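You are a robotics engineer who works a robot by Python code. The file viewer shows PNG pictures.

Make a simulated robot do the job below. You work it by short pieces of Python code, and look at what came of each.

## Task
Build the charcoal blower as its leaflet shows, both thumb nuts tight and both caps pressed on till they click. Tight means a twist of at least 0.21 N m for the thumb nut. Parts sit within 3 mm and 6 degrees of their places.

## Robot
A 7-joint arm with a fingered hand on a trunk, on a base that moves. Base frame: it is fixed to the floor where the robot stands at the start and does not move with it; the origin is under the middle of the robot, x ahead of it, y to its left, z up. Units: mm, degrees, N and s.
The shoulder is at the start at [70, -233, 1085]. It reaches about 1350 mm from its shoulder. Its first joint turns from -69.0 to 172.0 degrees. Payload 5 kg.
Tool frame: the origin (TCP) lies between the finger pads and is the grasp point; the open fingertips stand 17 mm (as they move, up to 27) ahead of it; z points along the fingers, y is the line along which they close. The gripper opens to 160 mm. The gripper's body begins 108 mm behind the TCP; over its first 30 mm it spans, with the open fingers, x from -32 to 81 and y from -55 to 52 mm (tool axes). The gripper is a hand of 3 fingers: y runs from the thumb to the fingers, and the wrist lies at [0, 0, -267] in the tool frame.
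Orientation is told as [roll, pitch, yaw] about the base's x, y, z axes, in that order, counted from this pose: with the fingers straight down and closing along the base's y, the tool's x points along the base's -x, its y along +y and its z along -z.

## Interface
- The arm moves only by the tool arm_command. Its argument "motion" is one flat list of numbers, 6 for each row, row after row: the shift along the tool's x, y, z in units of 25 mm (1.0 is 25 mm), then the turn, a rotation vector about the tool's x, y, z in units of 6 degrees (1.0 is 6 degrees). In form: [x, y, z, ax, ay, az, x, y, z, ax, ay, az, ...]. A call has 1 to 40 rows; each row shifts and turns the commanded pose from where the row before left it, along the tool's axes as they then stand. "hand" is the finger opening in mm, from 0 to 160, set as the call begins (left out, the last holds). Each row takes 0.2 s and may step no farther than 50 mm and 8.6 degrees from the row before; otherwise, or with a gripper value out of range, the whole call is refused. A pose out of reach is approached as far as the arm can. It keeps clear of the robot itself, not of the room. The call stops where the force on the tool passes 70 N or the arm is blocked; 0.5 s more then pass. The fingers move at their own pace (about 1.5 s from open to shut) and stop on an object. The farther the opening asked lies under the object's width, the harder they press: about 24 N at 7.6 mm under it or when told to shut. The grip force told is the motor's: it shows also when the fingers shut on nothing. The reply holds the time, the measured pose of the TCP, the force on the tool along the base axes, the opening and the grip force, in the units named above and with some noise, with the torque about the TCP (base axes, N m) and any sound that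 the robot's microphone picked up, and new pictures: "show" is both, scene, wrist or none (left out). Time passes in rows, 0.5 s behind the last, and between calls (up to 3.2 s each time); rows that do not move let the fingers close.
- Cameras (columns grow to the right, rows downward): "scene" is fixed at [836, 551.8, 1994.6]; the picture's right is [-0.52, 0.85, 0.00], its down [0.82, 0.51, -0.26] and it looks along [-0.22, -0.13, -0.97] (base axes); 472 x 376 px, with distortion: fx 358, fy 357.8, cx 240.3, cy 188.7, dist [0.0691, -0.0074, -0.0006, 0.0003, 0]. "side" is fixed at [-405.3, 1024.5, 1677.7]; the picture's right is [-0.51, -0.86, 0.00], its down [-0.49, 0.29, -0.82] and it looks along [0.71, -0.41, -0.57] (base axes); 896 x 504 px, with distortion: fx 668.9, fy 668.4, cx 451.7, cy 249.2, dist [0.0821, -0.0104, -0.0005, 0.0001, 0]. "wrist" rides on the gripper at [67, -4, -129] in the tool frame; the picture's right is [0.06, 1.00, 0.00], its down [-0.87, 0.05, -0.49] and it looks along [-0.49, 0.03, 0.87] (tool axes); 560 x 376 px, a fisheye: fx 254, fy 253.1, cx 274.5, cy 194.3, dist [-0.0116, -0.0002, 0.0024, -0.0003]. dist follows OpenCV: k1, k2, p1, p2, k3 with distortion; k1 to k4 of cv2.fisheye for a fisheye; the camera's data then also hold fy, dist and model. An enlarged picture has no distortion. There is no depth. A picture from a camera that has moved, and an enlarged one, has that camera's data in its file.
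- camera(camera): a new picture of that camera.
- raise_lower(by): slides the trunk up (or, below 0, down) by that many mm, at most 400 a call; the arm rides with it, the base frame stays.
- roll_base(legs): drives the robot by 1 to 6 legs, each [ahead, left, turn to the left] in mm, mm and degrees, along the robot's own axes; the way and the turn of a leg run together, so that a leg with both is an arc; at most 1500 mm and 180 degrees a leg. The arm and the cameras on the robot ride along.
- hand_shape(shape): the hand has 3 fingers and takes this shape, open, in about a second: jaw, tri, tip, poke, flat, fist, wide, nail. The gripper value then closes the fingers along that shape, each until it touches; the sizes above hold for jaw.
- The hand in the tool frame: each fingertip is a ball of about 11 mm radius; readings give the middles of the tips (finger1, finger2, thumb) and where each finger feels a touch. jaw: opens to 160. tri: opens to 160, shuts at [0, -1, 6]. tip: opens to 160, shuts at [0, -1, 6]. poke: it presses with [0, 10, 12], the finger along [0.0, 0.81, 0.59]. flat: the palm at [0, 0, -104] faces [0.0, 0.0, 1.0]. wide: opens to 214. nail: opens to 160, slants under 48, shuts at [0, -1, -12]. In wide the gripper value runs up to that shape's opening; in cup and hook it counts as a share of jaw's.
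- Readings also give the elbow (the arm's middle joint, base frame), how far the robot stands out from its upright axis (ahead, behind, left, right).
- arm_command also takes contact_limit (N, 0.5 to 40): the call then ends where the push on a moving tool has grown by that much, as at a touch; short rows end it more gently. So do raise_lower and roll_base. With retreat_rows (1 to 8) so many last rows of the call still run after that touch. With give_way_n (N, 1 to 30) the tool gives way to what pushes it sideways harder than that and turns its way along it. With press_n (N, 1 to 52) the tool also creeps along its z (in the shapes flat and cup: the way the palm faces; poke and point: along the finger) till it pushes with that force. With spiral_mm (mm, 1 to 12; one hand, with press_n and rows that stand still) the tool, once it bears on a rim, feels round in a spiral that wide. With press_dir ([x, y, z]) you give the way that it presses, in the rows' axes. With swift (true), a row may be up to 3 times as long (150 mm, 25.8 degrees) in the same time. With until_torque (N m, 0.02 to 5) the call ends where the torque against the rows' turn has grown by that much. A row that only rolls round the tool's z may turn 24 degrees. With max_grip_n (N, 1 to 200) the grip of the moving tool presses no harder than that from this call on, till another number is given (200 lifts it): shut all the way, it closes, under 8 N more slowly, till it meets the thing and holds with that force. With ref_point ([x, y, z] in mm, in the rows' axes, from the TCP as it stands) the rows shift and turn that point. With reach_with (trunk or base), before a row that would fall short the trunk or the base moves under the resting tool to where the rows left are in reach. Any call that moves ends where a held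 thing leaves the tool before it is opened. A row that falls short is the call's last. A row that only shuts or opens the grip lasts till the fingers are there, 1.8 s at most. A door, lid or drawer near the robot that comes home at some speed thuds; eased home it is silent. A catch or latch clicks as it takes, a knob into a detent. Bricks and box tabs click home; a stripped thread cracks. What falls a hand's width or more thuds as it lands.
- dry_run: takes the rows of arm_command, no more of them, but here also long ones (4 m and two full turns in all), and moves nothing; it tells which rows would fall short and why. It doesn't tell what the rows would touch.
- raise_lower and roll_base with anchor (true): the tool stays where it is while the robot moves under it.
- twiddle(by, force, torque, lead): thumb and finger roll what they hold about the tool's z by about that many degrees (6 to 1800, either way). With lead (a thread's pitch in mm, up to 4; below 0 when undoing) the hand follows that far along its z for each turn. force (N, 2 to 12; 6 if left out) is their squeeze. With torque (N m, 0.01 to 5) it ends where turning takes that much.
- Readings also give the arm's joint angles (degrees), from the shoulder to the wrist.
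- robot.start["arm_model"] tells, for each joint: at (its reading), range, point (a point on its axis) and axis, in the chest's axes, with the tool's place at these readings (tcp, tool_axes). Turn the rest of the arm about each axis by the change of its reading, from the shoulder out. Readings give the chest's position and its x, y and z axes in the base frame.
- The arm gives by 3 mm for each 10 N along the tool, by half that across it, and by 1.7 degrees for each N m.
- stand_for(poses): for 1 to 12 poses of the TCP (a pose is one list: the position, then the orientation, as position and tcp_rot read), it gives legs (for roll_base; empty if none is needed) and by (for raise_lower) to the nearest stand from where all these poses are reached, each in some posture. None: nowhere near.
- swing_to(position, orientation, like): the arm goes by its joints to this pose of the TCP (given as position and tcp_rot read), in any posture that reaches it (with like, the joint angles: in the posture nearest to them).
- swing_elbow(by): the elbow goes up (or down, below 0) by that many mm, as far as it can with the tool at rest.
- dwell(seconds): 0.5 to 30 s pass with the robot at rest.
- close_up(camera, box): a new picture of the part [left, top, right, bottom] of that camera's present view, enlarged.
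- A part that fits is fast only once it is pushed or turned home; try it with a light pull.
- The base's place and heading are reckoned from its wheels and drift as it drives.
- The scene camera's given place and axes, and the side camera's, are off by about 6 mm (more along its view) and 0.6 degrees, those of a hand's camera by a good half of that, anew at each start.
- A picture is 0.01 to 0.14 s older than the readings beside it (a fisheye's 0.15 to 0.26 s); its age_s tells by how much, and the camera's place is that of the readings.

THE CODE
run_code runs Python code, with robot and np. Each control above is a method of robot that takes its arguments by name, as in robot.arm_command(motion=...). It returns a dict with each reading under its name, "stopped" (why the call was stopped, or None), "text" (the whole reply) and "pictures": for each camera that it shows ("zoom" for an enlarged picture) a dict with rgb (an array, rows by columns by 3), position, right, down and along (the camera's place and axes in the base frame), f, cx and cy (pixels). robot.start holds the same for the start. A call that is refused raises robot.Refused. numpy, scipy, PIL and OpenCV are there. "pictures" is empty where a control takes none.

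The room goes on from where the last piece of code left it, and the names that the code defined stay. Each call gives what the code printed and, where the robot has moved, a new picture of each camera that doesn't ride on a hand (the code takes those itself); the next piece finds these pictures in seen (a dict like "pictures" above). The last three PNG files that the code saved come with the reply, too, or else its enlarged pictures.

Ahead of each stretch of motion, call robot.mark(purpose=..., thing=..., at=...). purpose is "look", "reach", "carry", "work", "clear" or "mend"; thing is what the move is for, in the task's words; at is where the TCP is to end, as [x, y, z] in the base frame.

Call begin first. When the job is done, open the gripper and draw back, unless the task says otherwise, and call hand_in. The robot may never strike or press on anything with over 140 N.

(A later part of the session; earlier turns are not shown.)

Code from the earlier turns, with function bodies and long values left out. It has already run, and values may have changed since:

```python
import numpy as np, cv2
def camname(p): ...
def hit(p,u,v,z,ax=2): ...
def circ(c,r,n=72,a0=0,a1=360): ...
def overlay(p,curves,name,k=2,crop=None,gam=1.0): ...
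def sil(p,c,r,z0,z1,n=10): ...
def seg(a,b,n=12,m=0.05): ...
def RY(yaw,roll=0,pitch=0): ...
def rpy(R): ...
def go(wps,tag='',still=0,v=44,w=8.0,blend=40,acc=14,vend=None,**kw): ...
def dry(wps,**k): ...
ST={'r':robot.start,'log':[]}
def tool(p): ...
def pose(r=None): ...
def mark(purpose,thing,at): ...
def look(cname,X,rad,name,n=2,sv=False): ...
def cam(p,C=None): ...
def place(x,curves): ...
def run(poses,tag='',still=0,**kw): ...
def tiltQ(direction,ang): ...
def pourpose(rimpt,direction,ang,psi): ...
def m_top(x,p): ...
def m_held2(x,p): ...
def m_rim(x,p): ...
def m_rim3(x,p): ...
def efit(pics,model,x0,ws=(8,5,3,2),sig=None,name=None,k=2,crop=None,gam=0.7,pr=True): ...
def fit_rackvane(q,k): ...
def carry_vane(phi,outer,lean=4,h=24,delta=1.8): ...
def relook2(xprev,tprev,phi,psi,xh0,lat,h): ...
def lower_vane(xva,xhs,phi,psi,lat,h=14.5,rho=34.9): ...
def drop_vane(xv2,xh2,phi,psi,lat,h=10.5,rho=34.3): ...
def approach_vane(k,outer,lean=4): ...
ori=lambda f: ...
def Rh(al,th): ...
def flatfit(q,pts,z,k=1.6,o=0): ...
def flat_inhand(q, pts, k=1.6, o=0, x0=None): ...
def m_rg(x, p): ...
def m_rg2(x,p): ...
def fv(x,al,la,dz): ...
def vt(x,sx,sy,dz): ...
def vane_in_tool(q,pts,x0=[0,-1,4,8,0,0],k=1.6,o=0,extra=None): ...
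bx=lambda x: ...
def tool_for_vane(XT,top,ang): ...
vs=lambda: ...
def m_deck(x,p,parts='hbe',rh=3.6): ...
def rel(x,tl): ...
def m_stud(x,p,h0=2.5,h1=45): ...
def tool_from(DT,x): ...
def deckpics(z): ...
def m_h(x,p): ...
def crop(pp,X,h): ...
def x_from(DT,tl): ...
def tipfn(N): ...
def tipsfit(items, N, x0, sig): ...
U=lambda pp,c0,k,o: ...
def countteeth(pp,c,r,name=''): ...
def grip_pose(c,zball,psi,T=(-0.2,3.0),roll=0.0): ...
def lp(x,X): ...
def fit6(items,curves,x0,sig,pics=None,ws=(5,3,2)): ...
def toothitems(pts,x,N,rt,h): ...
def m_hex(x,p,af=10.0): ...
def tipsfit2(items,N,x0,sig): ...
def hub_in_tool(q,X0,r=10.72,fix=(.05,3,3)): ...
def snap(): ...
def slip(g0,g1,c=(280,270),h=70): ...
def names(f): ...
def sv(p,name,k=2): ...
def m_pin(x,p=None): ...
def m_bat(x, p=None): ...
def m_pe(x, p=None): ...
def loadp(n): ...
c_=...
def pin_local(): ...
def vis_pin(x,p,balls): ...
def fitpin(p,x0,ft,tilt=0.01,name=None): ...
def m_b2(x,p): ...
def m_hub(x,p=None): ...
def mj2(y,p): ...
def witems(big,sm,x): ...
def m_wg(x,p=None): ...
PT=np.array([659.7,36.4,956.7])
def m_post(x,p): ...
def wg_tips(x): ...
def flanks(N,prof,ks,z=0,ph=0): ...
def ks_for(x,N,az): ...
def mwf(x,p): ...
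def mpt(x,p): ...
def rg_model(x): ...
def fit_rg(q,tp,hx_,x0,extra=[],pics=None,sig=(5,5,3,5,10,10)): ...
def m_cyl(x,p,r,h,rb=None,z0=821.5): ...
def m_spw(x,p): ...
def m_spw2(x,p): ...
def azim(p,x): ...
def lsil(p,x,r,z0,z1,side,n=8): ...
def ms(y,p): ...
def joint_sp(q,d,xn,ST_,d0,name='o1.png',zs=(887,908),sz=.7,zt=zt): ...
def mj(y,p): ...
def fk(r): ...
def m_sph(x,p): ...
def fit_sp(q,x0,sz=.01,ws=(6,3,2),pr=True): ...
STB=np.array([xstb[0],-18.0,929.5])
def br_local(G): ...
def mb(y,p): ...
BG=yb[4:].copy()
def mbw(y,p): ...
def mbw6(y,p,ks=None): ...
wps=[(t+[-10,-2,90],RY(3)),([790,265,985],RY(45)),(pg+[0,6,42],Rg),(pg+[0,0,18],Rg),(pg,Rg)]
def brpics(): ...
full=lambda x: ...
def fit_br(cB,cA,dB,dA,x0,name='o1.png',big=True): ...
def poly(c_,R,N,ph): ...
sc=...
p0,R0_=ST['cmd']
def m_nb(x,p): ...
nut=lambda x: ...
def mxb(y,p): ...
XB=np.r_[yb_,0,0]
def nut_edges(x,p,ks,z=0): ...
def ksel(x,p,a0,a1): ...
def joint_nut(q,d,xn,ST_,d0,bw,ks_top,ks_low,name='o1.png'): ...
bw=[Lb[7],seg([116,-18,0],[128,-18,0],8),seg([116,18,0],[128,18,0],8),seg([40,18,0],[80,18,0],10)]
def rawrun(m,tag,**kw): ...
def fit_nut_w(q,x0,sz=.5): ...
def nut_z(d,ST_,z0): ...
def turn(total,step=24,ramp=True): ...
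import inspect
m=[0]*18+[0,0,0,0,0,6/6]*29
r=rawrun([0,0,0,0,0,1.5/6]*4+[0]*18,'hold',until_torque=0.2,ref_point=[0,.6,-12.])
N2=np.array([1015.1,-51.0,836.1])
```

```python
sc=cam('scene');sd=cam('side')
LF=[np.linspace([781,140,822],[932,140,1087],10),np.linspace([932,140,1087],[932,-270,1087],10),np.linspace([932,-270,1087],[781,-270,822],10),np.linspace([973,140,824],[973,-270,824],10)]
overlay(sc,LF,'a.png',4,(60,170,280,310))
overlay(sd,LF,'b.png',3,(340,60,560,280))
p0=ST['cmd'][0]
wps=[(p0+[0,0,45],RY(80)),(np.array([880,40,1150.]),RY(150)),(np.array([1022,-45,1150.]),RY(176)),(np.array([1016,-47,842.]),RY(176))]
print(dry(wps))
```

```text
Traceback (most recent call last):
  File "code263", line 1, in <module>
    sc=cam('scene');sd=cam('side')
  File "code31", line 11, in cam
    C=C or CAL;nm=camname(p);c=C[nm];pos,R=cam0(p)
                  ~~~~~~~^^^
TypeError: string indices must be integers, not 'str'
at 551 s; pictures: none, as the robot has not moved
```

```python
sc=robot.camera(camera='scene')['pictures']['scene'];sd=robot.camera(camera='side')['pictures']['side']
LF=[np.linspace([781,140,822],[932,140,1087],10),np.linspace([932,140,1087],[932,-270,1087],10),np.linspace([932,-270,1087],[781,-270,822],10),np.linspace([973,140,824],[973,-270,824],10)]
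overlay(sc,LF,'a.png',4,(60,170,280,310))
overlay(sd,LF,'b.png',3,(340,60,560,280))
p0=ST['cmd'][0]
wps=[(p0+[0,0,45],RY(80)),(np.array([880,40,1150.]),RY(150)),(np.array([1022,-45,1150.]),RY(176)),(np.array([1016,-47,842.]),RY(176))]
print(dry(wps))
```

```text
24 every row is in reach
fingertips at the last pose, as now bent (base frame): [[954.0, 378.0, 855.0], [926.0, 365.0, 855.0], [928.0, 404.0, 857.0]]
None
at 551 s; pictures: scene, side, a.png, b.png
```

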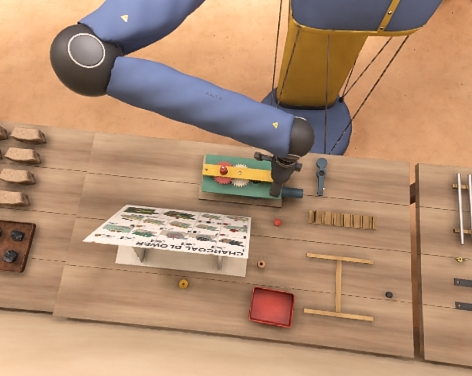

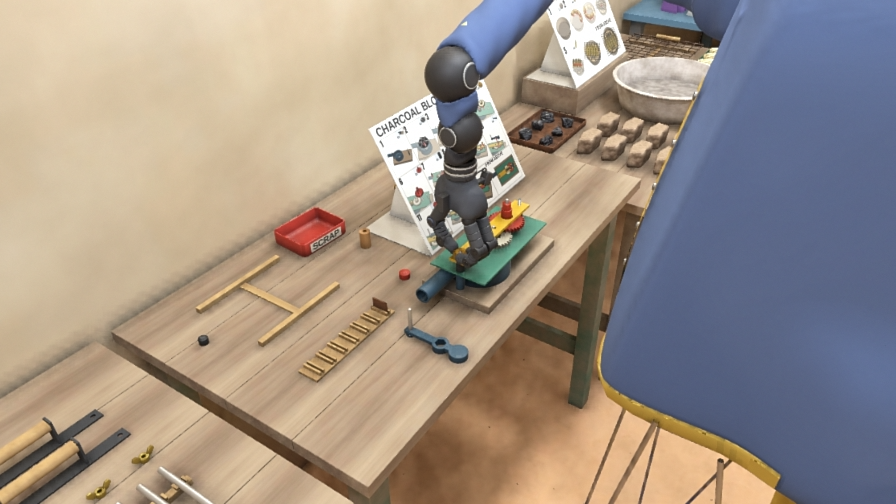

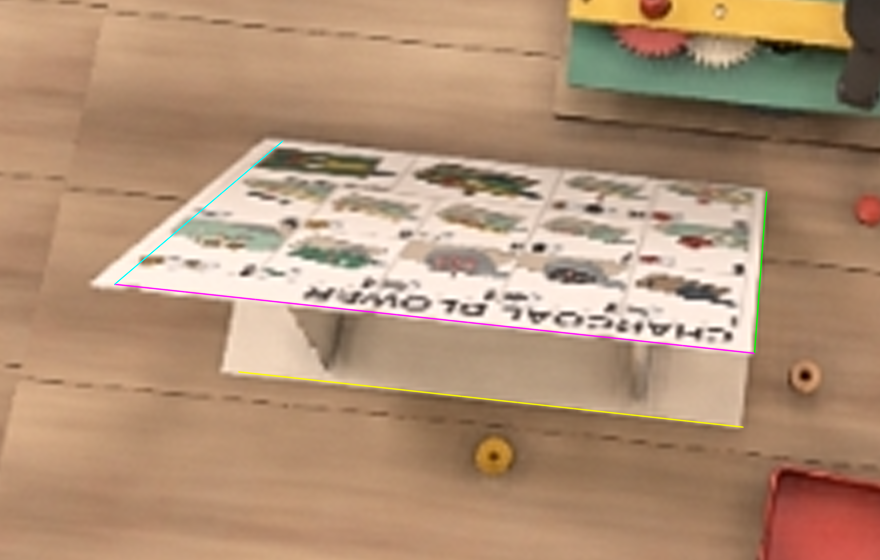

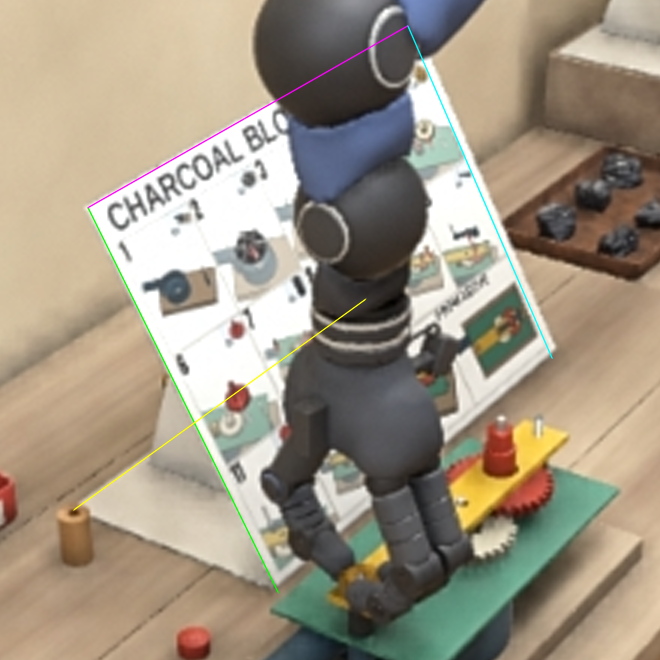

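```python
mark('clear','thumb nut',p0+[0,0,45])
r=rawrun([0]*6,'open',hand=41)
mark('reach','second thumb nut',[1016,-47,842])
p0=ST['cmd'][0]
wps=[(p0+[0,0,50],RY(80)),(np.array([880,40,1150.]),RY(150)),(np.array([1022,-45,1150.]),RY(176)),(np.array([1018,-47,930.]),RY(176))]
r=go(wps,'over',still=0,blend=45)
print(fk(r).round(0))
```

```text
open t 552.9 p [659.3 218.6 915.6] rpy [-0.1 -0.3 77.7] F [-0.1  0.4  0.4] T [0.01 0.06 0.02] w 41.5 g 0.2  ['mean force: [0.52, -1.23, 0.84]']
over t 557.6 p [1019.7  -47.1  929. ] rpy [ -0.1  -0.2 175.7] F [-0.1  1.2 -0.4] T [-0.    0.02  0.02] w 41.5 g 0.1  []
[[ 179.  240. 1410.]
 [ 184.  152. 1410.]
 [ 314.   47. 1430.]
 [ 639. -175. 1460.]
 [1003.  -27. 1295.]
 [1017.  -47. 1204.]
 [1017.  -47. 1149.]
 [1017.  -47.  937.]]
at 558 s; pictures: scene, side
```

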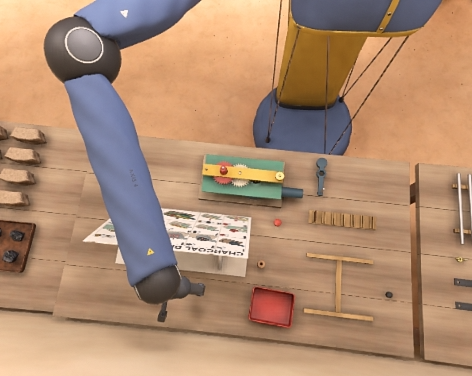

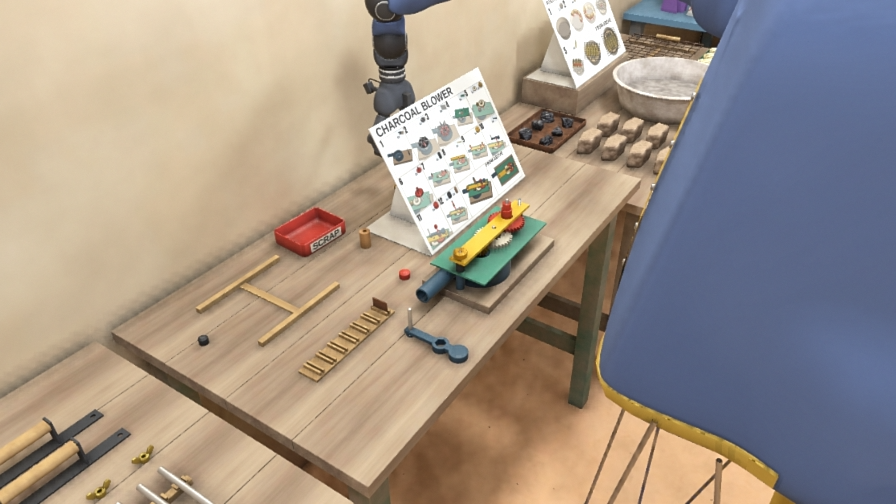

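```python
r=go([(np.array([1016,-46.5,842.]),RY(176))],'hover',still=2)
print(fk(r).round(0))
q=look('wrist',np.array([1016,-48,832.]),45,'b.png',1)
xn,cv=fit_nut_w(q,[1016,-47.5,835.3],.7)
overlay(q,cv,'a.png',1.6)
```

```text
hover t 559.3 p [1016.5  -47.5  840.7] rpy [ -0.1  -0.2 175.7] F [ 0.5 -0.8  0. ] T [-0.    0.01  0.  ] w 41.5 g 0.0  ['mean force: [0.05, -0.05, 0.0]']
[[ 179.  240. 1410.]
 [ 184.  152. 1410.]
 [ 318.   51. 1415.]
 [ 651. -162. 1407.]
 [1002.  -28. 1207.]
 [1014.  -47. 1115.]
 [1015.  -47. 1060.]
 [1015.  -47.  848.]]
nut [1016.72  -47.19  835.1     1.42] res 1.3 tool [-0.91 -0.79  6.69]
at 559 s; pictures: scene, side, a.png
```

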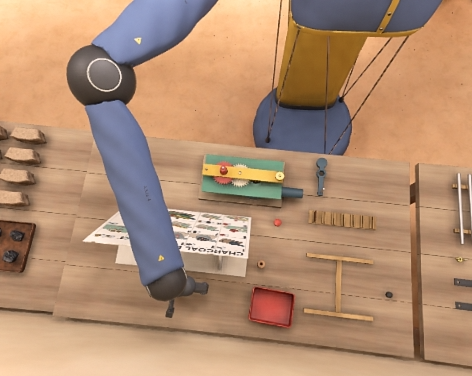

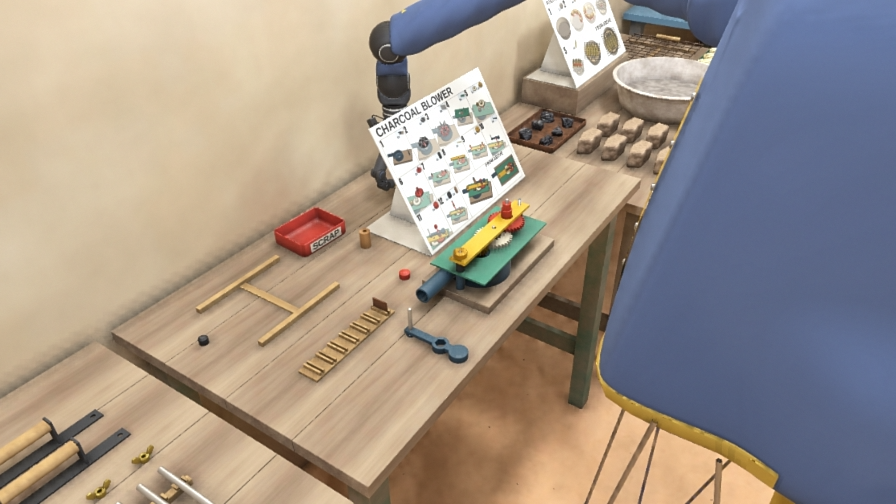

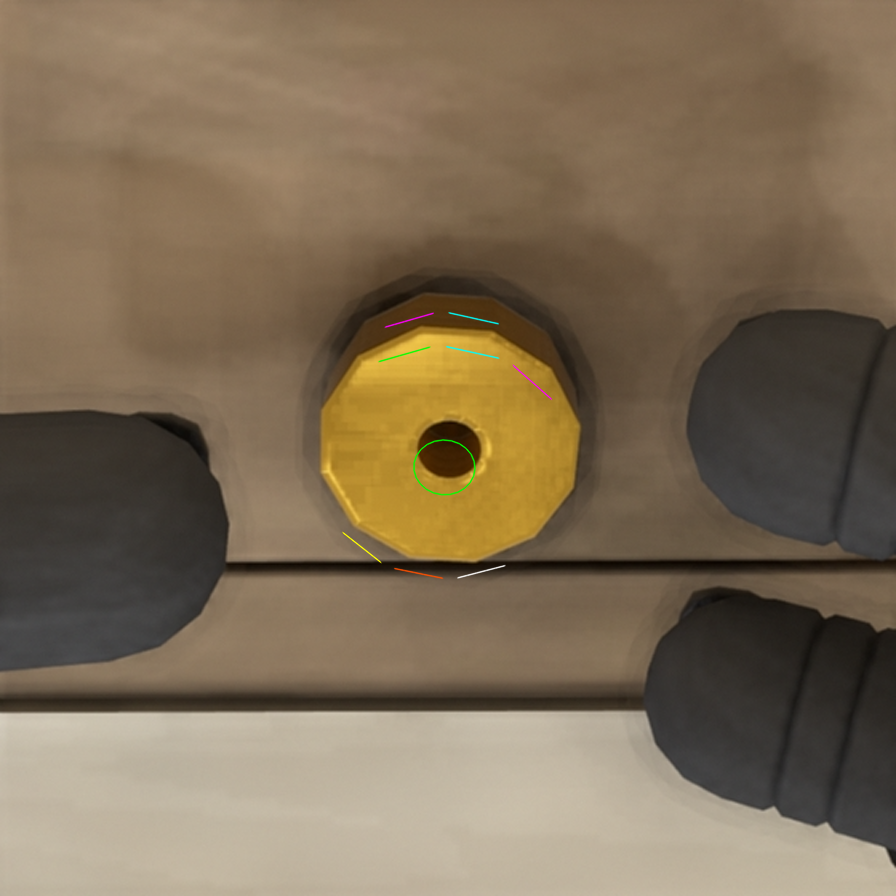

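```python
c_=hit(q,[449/1.6,448/1.6],835.2);print(c_)
xn,cv=fit_nut_w(q,c_,1.5)
overlay(q,cv,'a.png',1.6);print(tool(q)[0],ST['cmd'][0])
```

```text
Traceback (most recent call last):
  File "code267", line 1, in <module>
    c_=hit(q,[449/1.6,448/1.6],835.2);print(c_)
TypeError: hit() missing 1 required positional argument: 'z'
at 559 s; pictures: none, as the robot has not moved
```

```python
c_=hit(q,449/1.6,448/1.6,835.2);print(c_)
xn,cv=fit_nut_w(q,c_,1.5)
overlay(q,cv,'a.png',1.6);print(tool(q)[0],ST['cmd'][0])
```

```text
[1018.98858497  -47.81192331  835.2       ]
nut [1019.59  -47.79  836.66   11.55] res 0.26 tool [ 1.99 -0.41  5.11]
[1017.60522329  -48.06384495  841.7819583 ] [1016.   -46.5  842. ]
at 559 s; pictures: a.png
```

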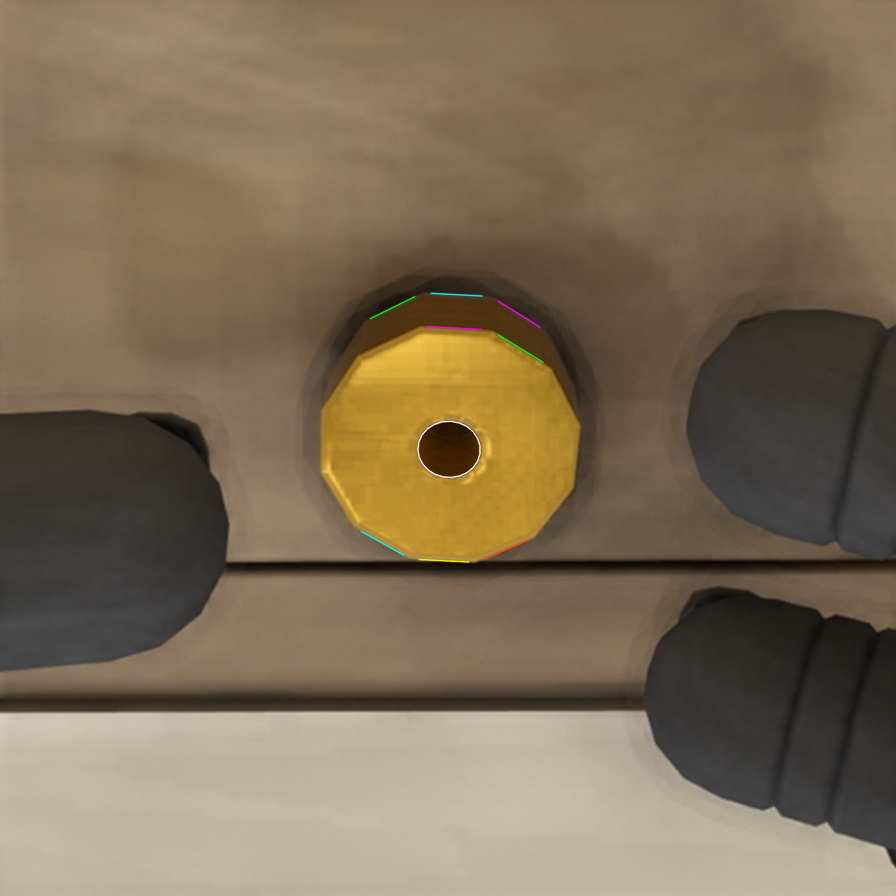

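```python
t_,R_=tool(q);ST['cmd']=(t_,ST['cmd'][1])
Rg=RY(176.3);tg=xn[:3]-Rg@np.array([0,1.6,-15.3]);print(tg)
mark('reach','second thumb nut',tg)
r=run([(tg+[0,0,12],Rg),(tg+[0,0,5],Rg)],'down')
r=run([(tg+[0,0,z_],Rg) for z_ in (3,1.5,0,-1,-2,-3)],'touch',contact_limit=2)
q=look('wrist',pose()[0]+[0,0,10],45,'b.png',1)
x2,cv=fit_nut_w(q,xn[:3],1.5)
overlay(q,cv,'a.png',1.6)
```

```text
[1019.69731026  -46.18915962  821.36001138]
down t 560.2 p [1018.3  -46.   825.7] rpy [ -0.3  -0.2 176.2] F [-0.1  0.   0.4] T [0.04 0.03 0.  ] w 41.5 g 0.0  []
touch t 562.0 p [1019.8  -46.7  820.7] rpy [ -0.2  -0.2 176.2] F [ 0.7 -0.3  2.2] T [-0.    0.01  0.  ] w 40.7 g 0.1 STOP stopped in row 6: the force on the tool changed by as much as was asked; the commanded pose now lies on the row's line, as far along as the tool got ['touch: [[18.7, 24.7, -0.3], [-10.9, 24.9, -1.0], -]']
nut [1019.07  -48.31  835.12    9.85] res 0.26 tool [ -0.18   1.49 -16.53]
at 562 s; pictures: scene, side, a.png
```

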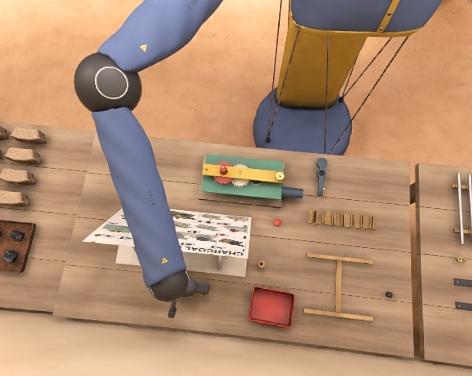

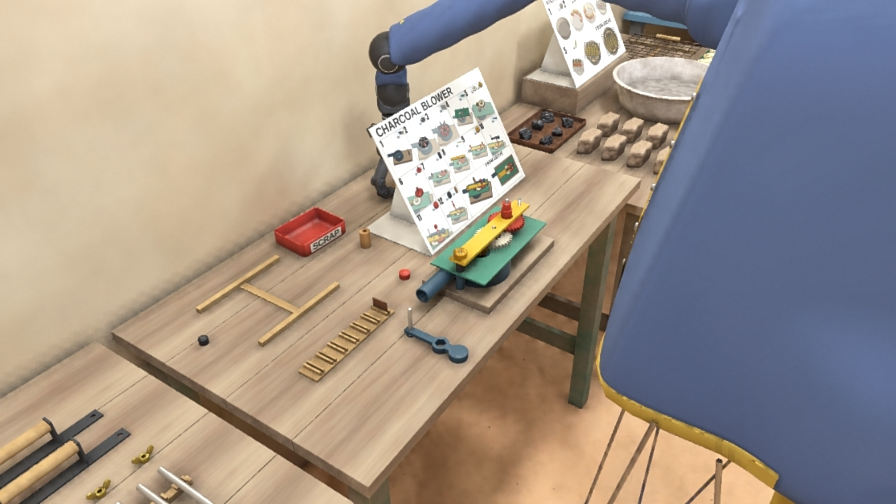

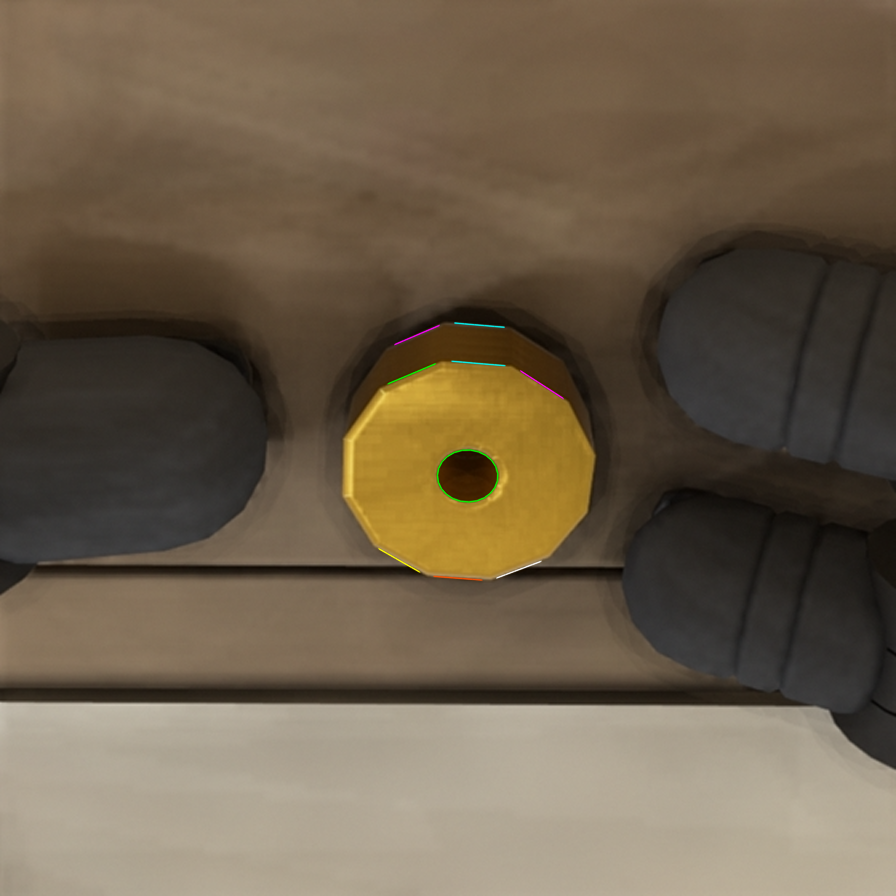

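```python
p0,R0_=ST['cmd']
r=run([(p0+[0,0,1.0],R0_)],'ease')
r=run([],'close',still=2,hand=0,max_grip_n=9)
mark('carry','second thumb nut',[659.8,-16,935])
r=run([(p0+[0,0,4],R0_),(p0+[0,0,11],R0_)],'lift',still=1)
q=look('wrist',pose()[0]+[0,0,10],45,'b.png',1)
x2,cv=fit_nut_w(q,pose()[0]+[0,0,15.5],1.5)
overlay(q,cv,'a.png',1.6)
```

```text
ease t 562.4 p [1019.8  -46.7  820.8] rpy [ -0.2  -0.2 176.2] F [0.  0.3 1.1] T [-0.02  0.01  0.  ] w 40.6 g 0.0  ['touch: [[20.6, 25.4, -1.5], [-8.7, 24.7, 0.1], -]']
close t 564.8 p [1019.   -45.2  819.7] rpy [ -0.3  -0.2 176.2] F [-1.5 -1.2  0.1] T [-0.02  0.01  0.01] w 15.3 g 6.4  ['mean force: [-0.17, -0.07, 0.12]', 'touch: [[9.9, 9.0, -11.4], [-7.8, 12.4, -12.3], [-0.6, -11.6, -12.9]]']
lift t 565.6 p [1019.4  -46.9  830. ] rpy [ -0.3  -0.2 176.2] F [-0.3  0.4 -0.8] T [-0.   -0.01 -0.01] w 15.3 g 6.2  ['touch: [[10.3, 9.1, -11.9], [-7.7, 12.3, -12.6], [-1.2, -11.6, -13.2]]']
nut [1018.58  -48.19  845.62    9.56] res 0.61 tool [ -0.07   0.85 -15.76]
at 566 s; pictures: scene, side, a.png
```

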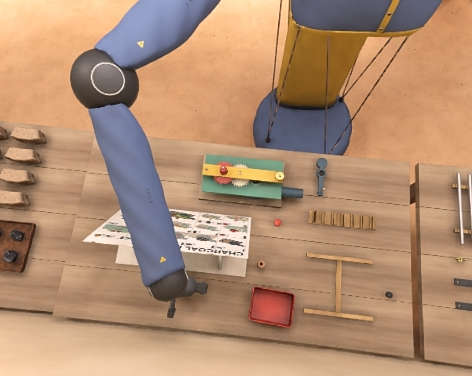

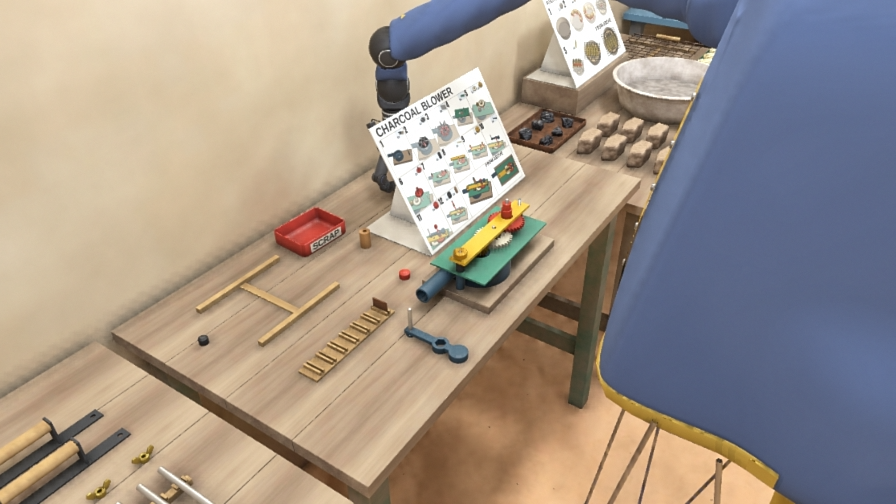

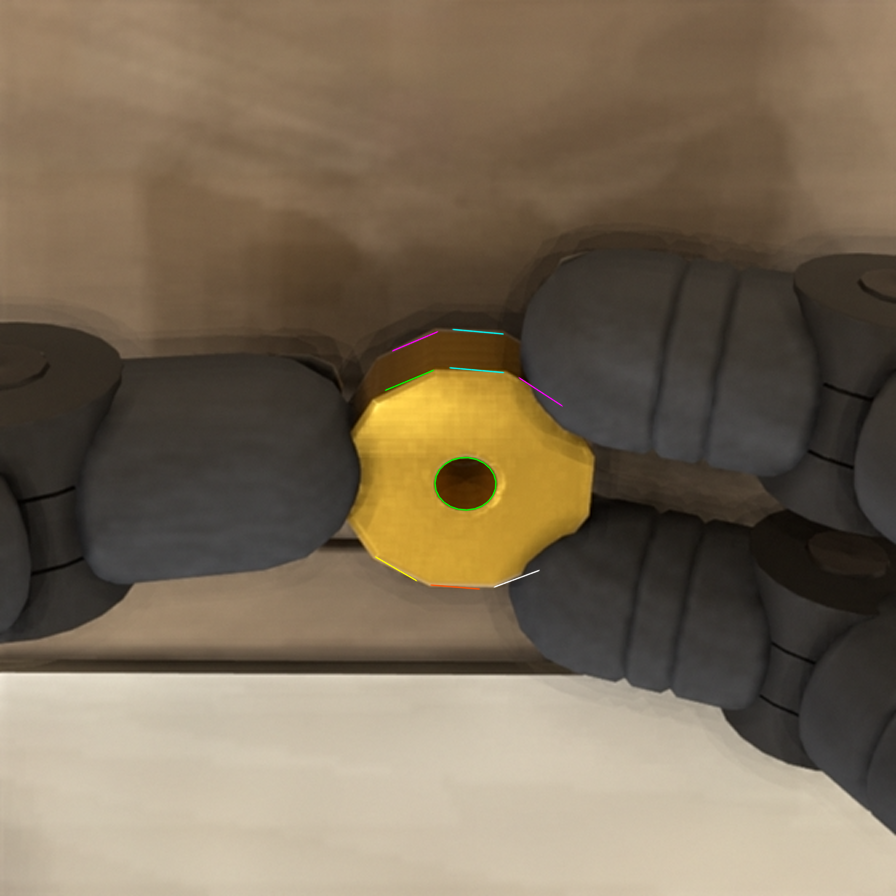

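```python
t_,R_=tool(q);NT=((x2[:3]-t_)@R_);NY=x2[3]-176.2;print(NT,NY,BG,XB,STB,PT)
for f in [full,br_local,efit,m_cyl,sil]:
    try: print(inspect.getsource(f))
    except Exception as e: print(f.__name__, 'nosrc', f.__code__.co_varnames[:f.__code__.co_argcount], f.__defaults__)
print([ (b[0].round(1),b[-1].round(1)) for b in bw])
dB=look('side',np.array([659.6,0,925.]),50,'a.png',3);sB=look('scene',np.array([659.6,0,925.]),70,'b.png',3)
cs=[circ(STB,2.5,24),circ(PT,4,24)]+place(XB,br_local(BG))
overlay(dB,cs,'a.png',1.5);overlay(sB,cs,'b.png',2)
```

```text
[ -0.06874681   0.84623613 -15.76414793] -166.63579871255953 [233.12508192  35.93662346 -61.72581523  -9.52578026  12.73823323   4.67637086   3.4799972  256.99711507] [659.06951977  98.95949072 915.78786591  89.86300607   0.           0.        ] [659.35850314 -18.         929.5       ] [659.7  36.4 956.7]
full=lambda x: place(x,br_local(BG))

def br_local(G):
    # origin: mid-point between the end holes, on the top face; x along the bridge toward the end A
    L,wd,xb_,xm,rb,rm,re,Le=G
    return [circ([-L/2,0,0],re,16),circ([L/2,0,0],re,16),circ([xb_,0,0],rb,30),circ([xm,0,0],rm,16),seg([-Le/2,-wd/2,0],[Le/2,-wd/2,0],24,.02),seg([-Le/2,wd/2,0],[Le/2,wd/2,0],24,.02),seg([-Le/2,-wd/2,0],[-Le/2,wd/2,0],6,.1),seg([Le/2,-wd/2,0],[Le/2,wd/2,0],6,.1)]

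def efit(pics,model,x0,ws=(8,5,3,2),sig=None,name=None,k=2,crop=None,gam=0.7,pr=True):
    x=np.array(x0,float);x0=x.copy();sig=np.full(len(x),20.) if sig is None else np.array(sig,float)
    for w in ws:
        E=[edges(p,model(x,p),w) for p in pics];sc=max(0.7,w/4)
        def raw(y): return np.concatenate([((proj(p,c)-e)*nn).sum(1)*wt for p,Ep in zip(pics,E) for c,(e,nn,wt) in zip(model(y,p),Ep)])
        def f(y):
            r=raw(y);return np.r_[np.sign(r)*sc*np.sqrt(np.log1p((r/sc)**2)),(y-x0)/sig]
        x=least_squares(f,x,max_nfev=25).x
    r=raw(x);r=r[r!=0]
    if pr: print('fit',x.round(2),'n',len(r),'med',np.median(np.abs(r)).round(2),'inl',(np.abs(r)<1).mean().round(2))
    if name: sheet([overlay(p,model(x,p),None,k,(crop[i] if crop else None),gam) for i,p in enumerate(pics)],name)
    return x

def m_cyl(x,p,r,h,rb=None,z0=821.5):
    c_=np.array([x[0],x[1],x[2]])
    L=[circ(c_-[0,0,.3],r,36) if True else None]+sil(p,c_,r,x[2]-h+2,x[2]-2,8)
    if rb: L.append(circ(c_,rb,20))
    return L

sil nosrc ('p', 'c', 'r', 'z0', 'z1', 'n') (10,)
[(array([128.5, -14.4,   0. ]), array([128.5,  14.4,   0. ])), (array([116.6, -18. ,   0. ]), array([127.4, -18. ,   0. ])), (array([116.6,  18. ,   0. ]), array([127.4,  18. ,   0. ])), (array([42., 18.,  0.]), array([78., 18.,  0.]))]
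at 566 s; pictures: a.png, b.png
```

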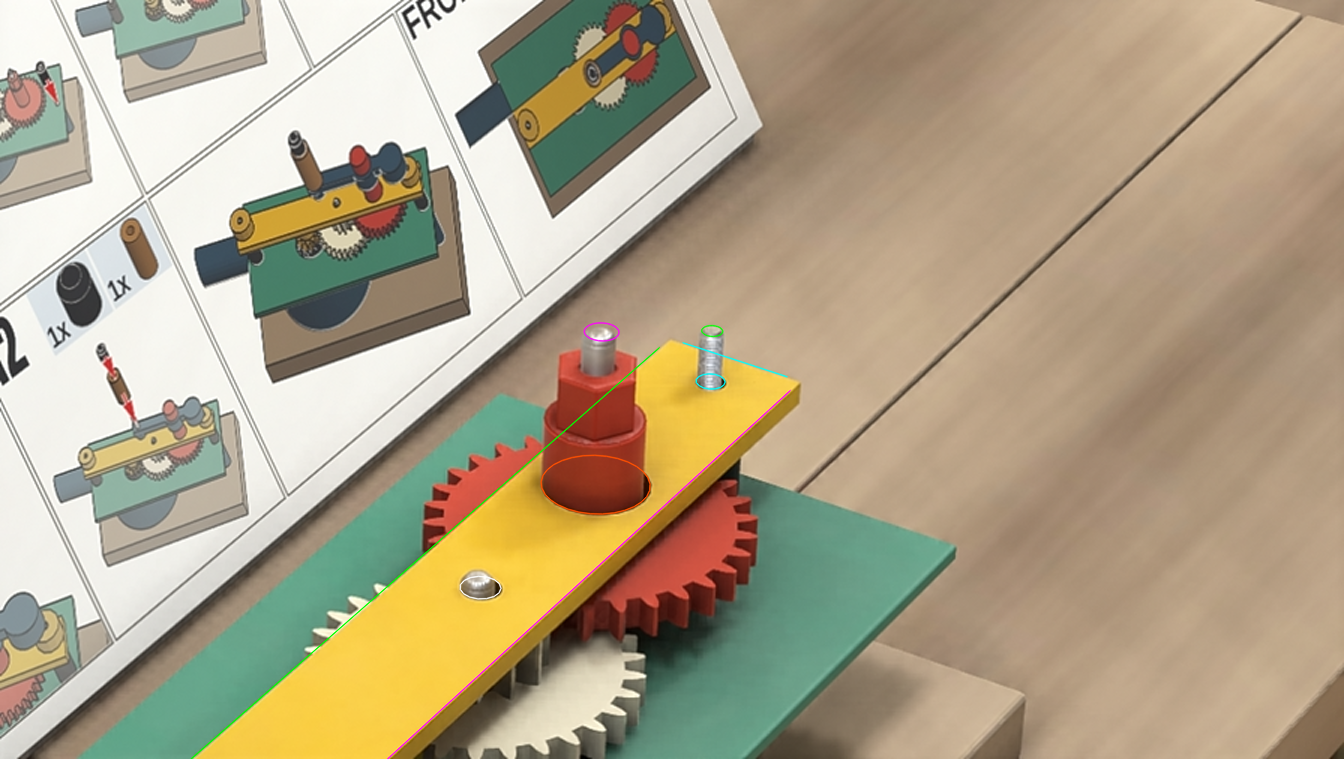

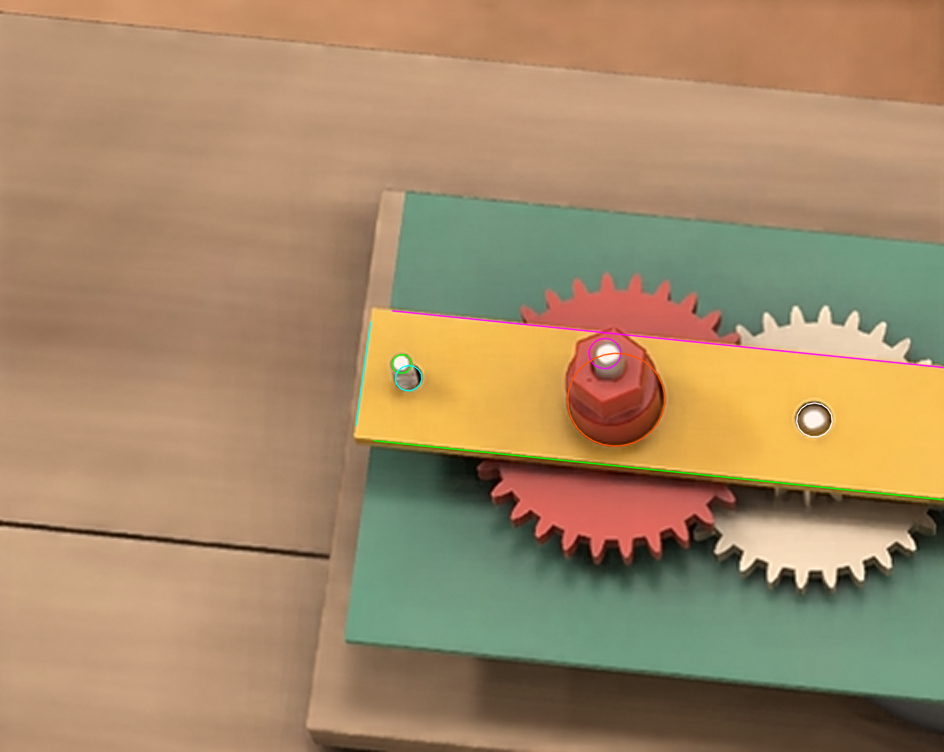

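```python
Rb=RY(145);tgB=STB+[.8,2.3,-1+14.3+5]-Rb@NT;print(tgB)
wps=[(np.array([1020,-47,1150.]),RY(176)),(np.array([880,-35,1150.]),RY(165)),(tgB+[0,-3,75],Rb),(tgB,Rb)]
r=go(wps,'carry',still=2,v=40,blend=40,acc=10)
q=look('wrist',STB+[0,0,5],45,'b.png',1);d=look('side',STB+[0,0,8],45,'a.png',2)
```

```text
[660.70019833 -15.0462355  932.03585207]
carry t 571.1 p [659.3 -14.6 930.9] rpy [  0.1   0.  144.8] F [-0.5  0.8 -0.3] T [ 0.    0.   -0.02] w 14.2 g 6.6  ['mean force: [0.08, 0.34, -0.61]', 'touch: [[9.2, 8.5, -12.1], [-8.0, 11.2, -12.2], [-1.1, -11.8, -13.2]]']
at 571 s; pictures: scene, side, 1557_zoom.png, 1558_zoom.png, 1559_zoom.png
```

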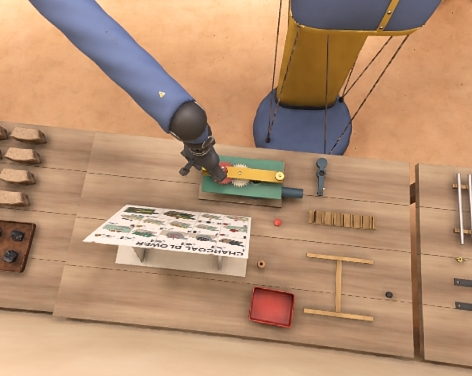

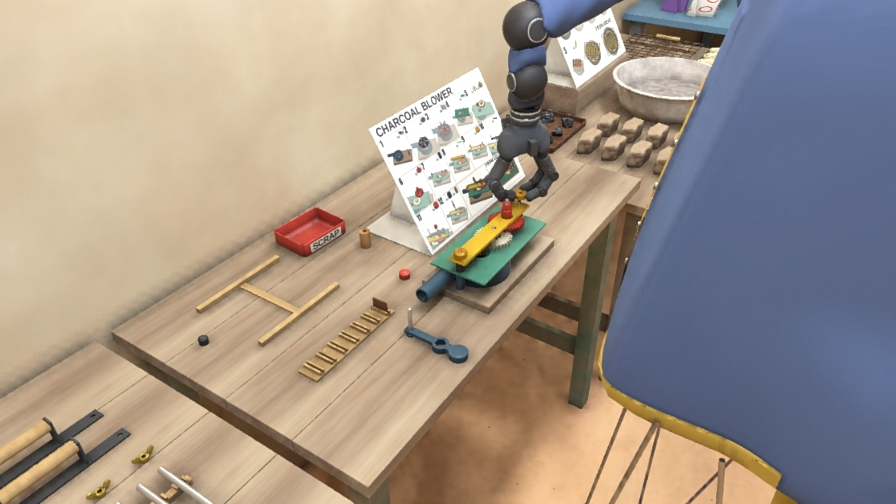

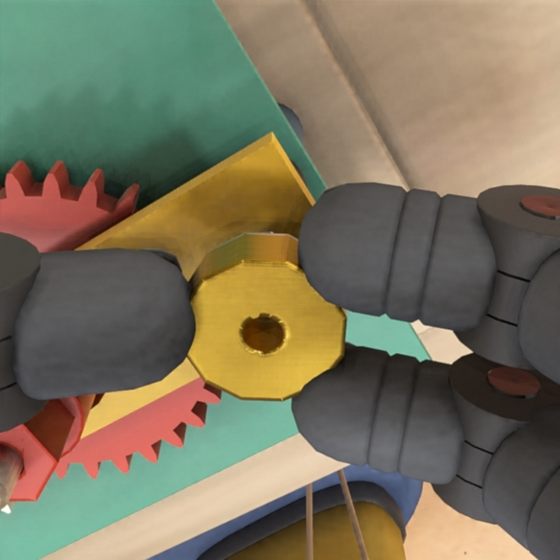

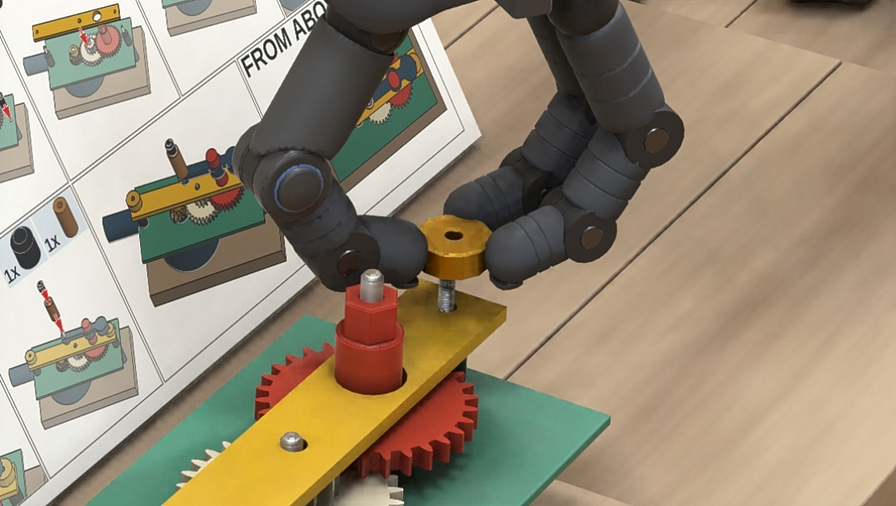

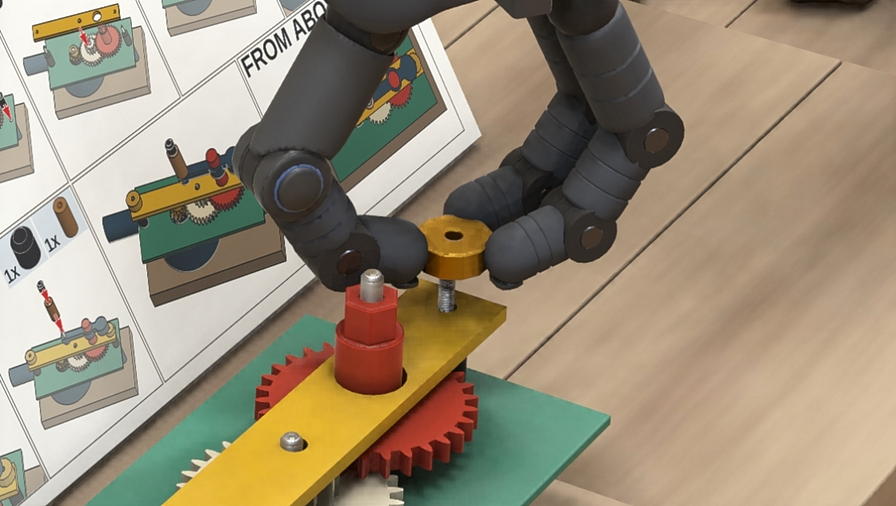

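```python
t_,R_=tool(q)
xn,cv=fit_nut_w(q,t_+R_@NT,1.0)
bwB=[seg([-128.5,-17,0],[-128.5,-7,0],8,.05),seg([-127.5,-18,0],[-88,-18,0],16,.02),seg([-96,18,0],[-78,18,0],8,.02)]
overlay(q,cv+place(XB+np.r_[.8,2.3,-1,0,0,0],bwB),'a.png',1.8)
xx,dl=joint_nut(q,d,xn,STB,[.8,2.3,-1],bwB,(-230,-130),(-60,40))
```

```text
nut [658.17 -14.04 945.76  11.68] res 0.83 tool [ -0.8    0.38 -13.92]
fit [658.25 -13.84 945.58   2.01   1.55  -1.12] n 134 med 0.46 inl 0.82
bottom-stud [-3.12  2.61  3.11]
at 571 s; pictures: a.png, o1.png
```

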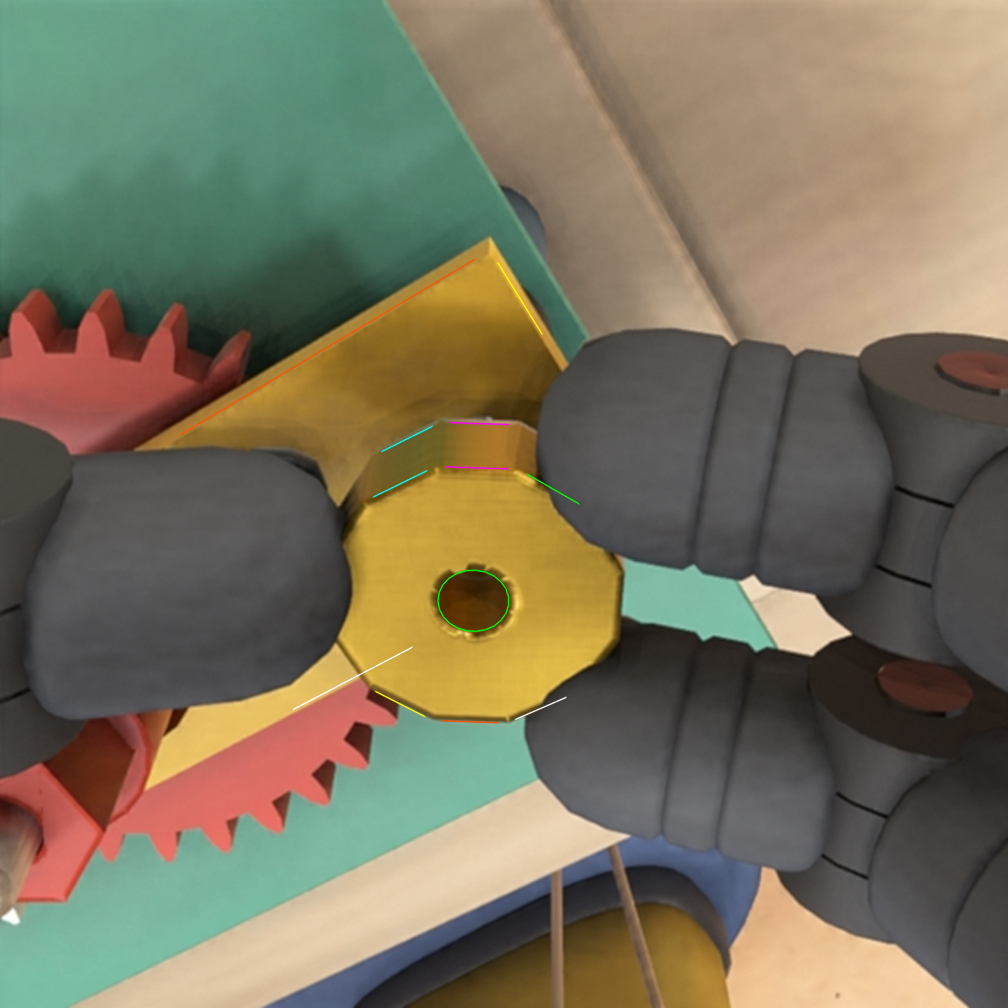

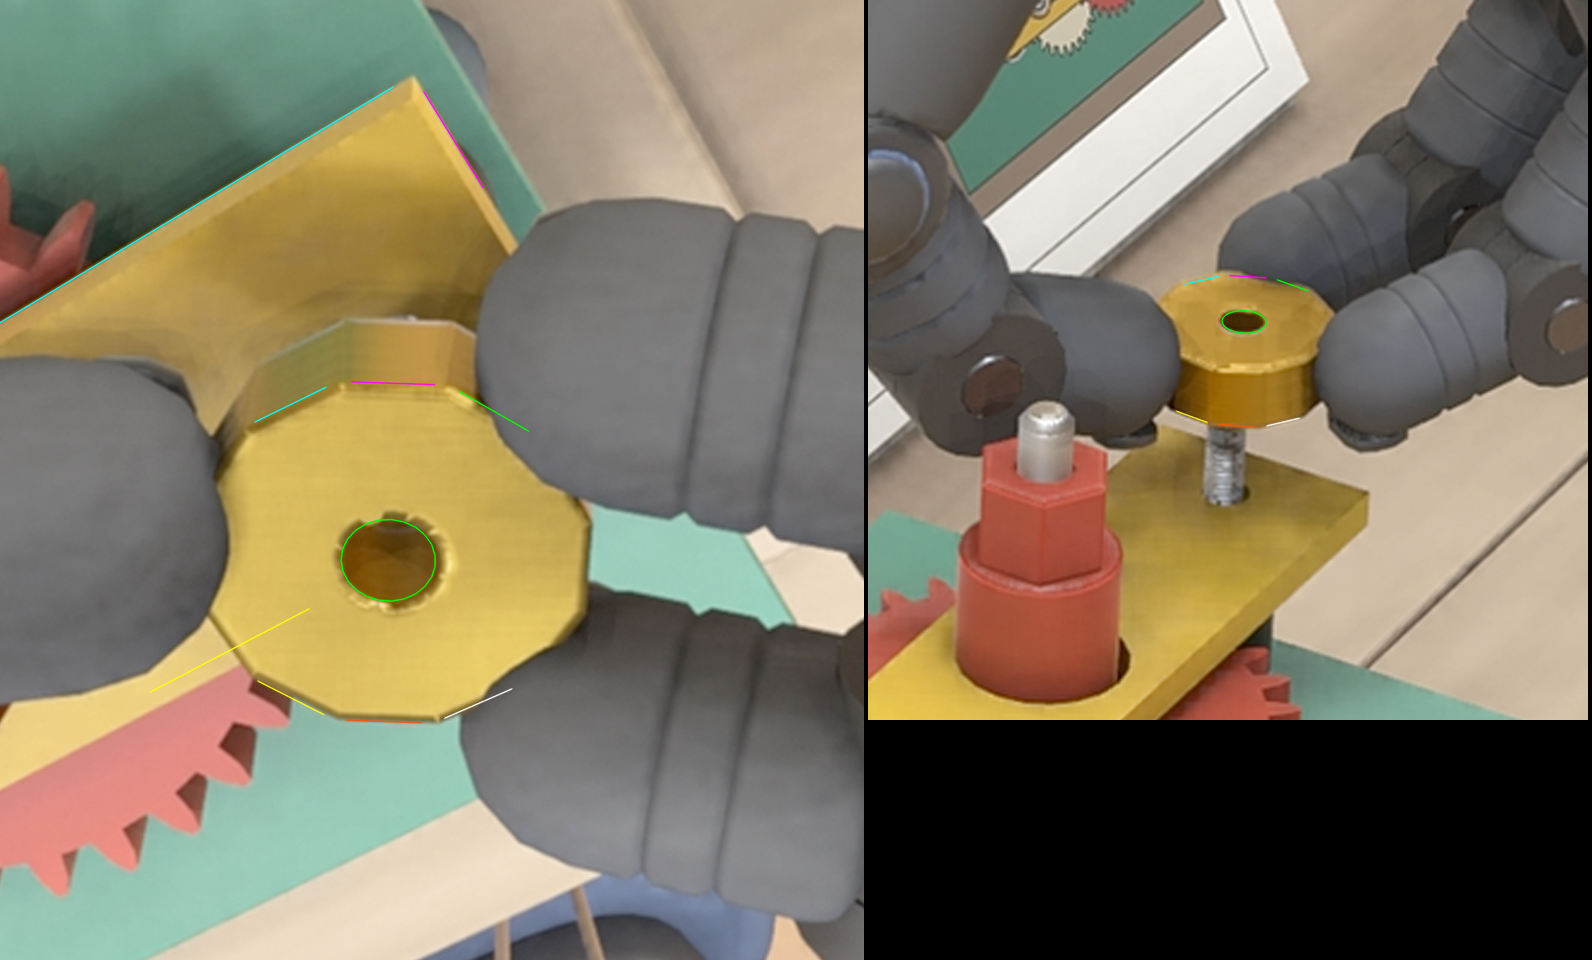

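```python
th=efit([dB],lambda y,p:place(XB,[seg([-125,18,-y[0]],[-20,18,-y[0]],30,.02)]),[5.5],ws=(6,3,2))[0]
bwB=[seg([-128.5,-17,-th],[-128.5,-9,-th],6,.05),seg([-127.5,-18,-th],[-88,-18,-th],16,.02),seg([-84,18,0],[-64,18,0],12,.02)]
def joint2(q,d,xn,ST_,d0,bw,kt,kl,name='o1.png'):
    kt=ksel(xn,d,*kt);kl=ksel(xn,d,*kl);kw=ksel(xn,q,-35,20)+ksel(xn,q,150,215);kwl=ksel(xn,q,-35,20)
    def mj(y,p):
        xx=y[:6].copy()
        if camname(p)=='wrist':
            return nut_edges(xx,p,kw)+nut_edges(xx,p,kwl,-9.7)+place(xx,[circ([0,0,0],3.25,24)])+place(XB+np.r_[y[6:9],0,0,0],bw)
        xx[:3]-=y[6:9]
        return nut_edges(xx,p,kt)+nut_edges(xx,p,kl,-9.7)+place(xx,[circ([0,0,0.1],3.25,24)])
    y=efit([q,d],mj,np.r_[xn,d0],ws=(8,5,3,2),sig=[1,1,1,3,3,3,3,3,1],name=name,k=2.0,crop=[(60,100,460,500),crop(d,ST_+[0,0,8],150)])
    b=place(y[:6],[np.array([[0,0,-14.1]])])[0][0]
    print('bottom-stud',(b-ST_-y[6:9]).round(2),'top-stud',(y[:3]-ST_-y[6:9]).round(2));return y[:6],y[6:9]
xx,dl=joint2(q,d,xn,STB,[.8,2.3,-1],bwB,(-230,-130),(-60,40))
print(((xx[:3]-t_)@R_).round(2))
```

```text
fit [6.44] n 30 med 0.22 inl 1.0
fit [658.02 -14.06 945.66  12.09   0.07  -1.15   0.75   2.45  -0.11] n 146 med 0.25 inl 0.86
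bottom-stud [-1.81  1.5   2.18] top-stud [-2.1   1.48 16.27]
[ -0.92   0.49 -13.83]
at 571 s; pictures: o1.png
```

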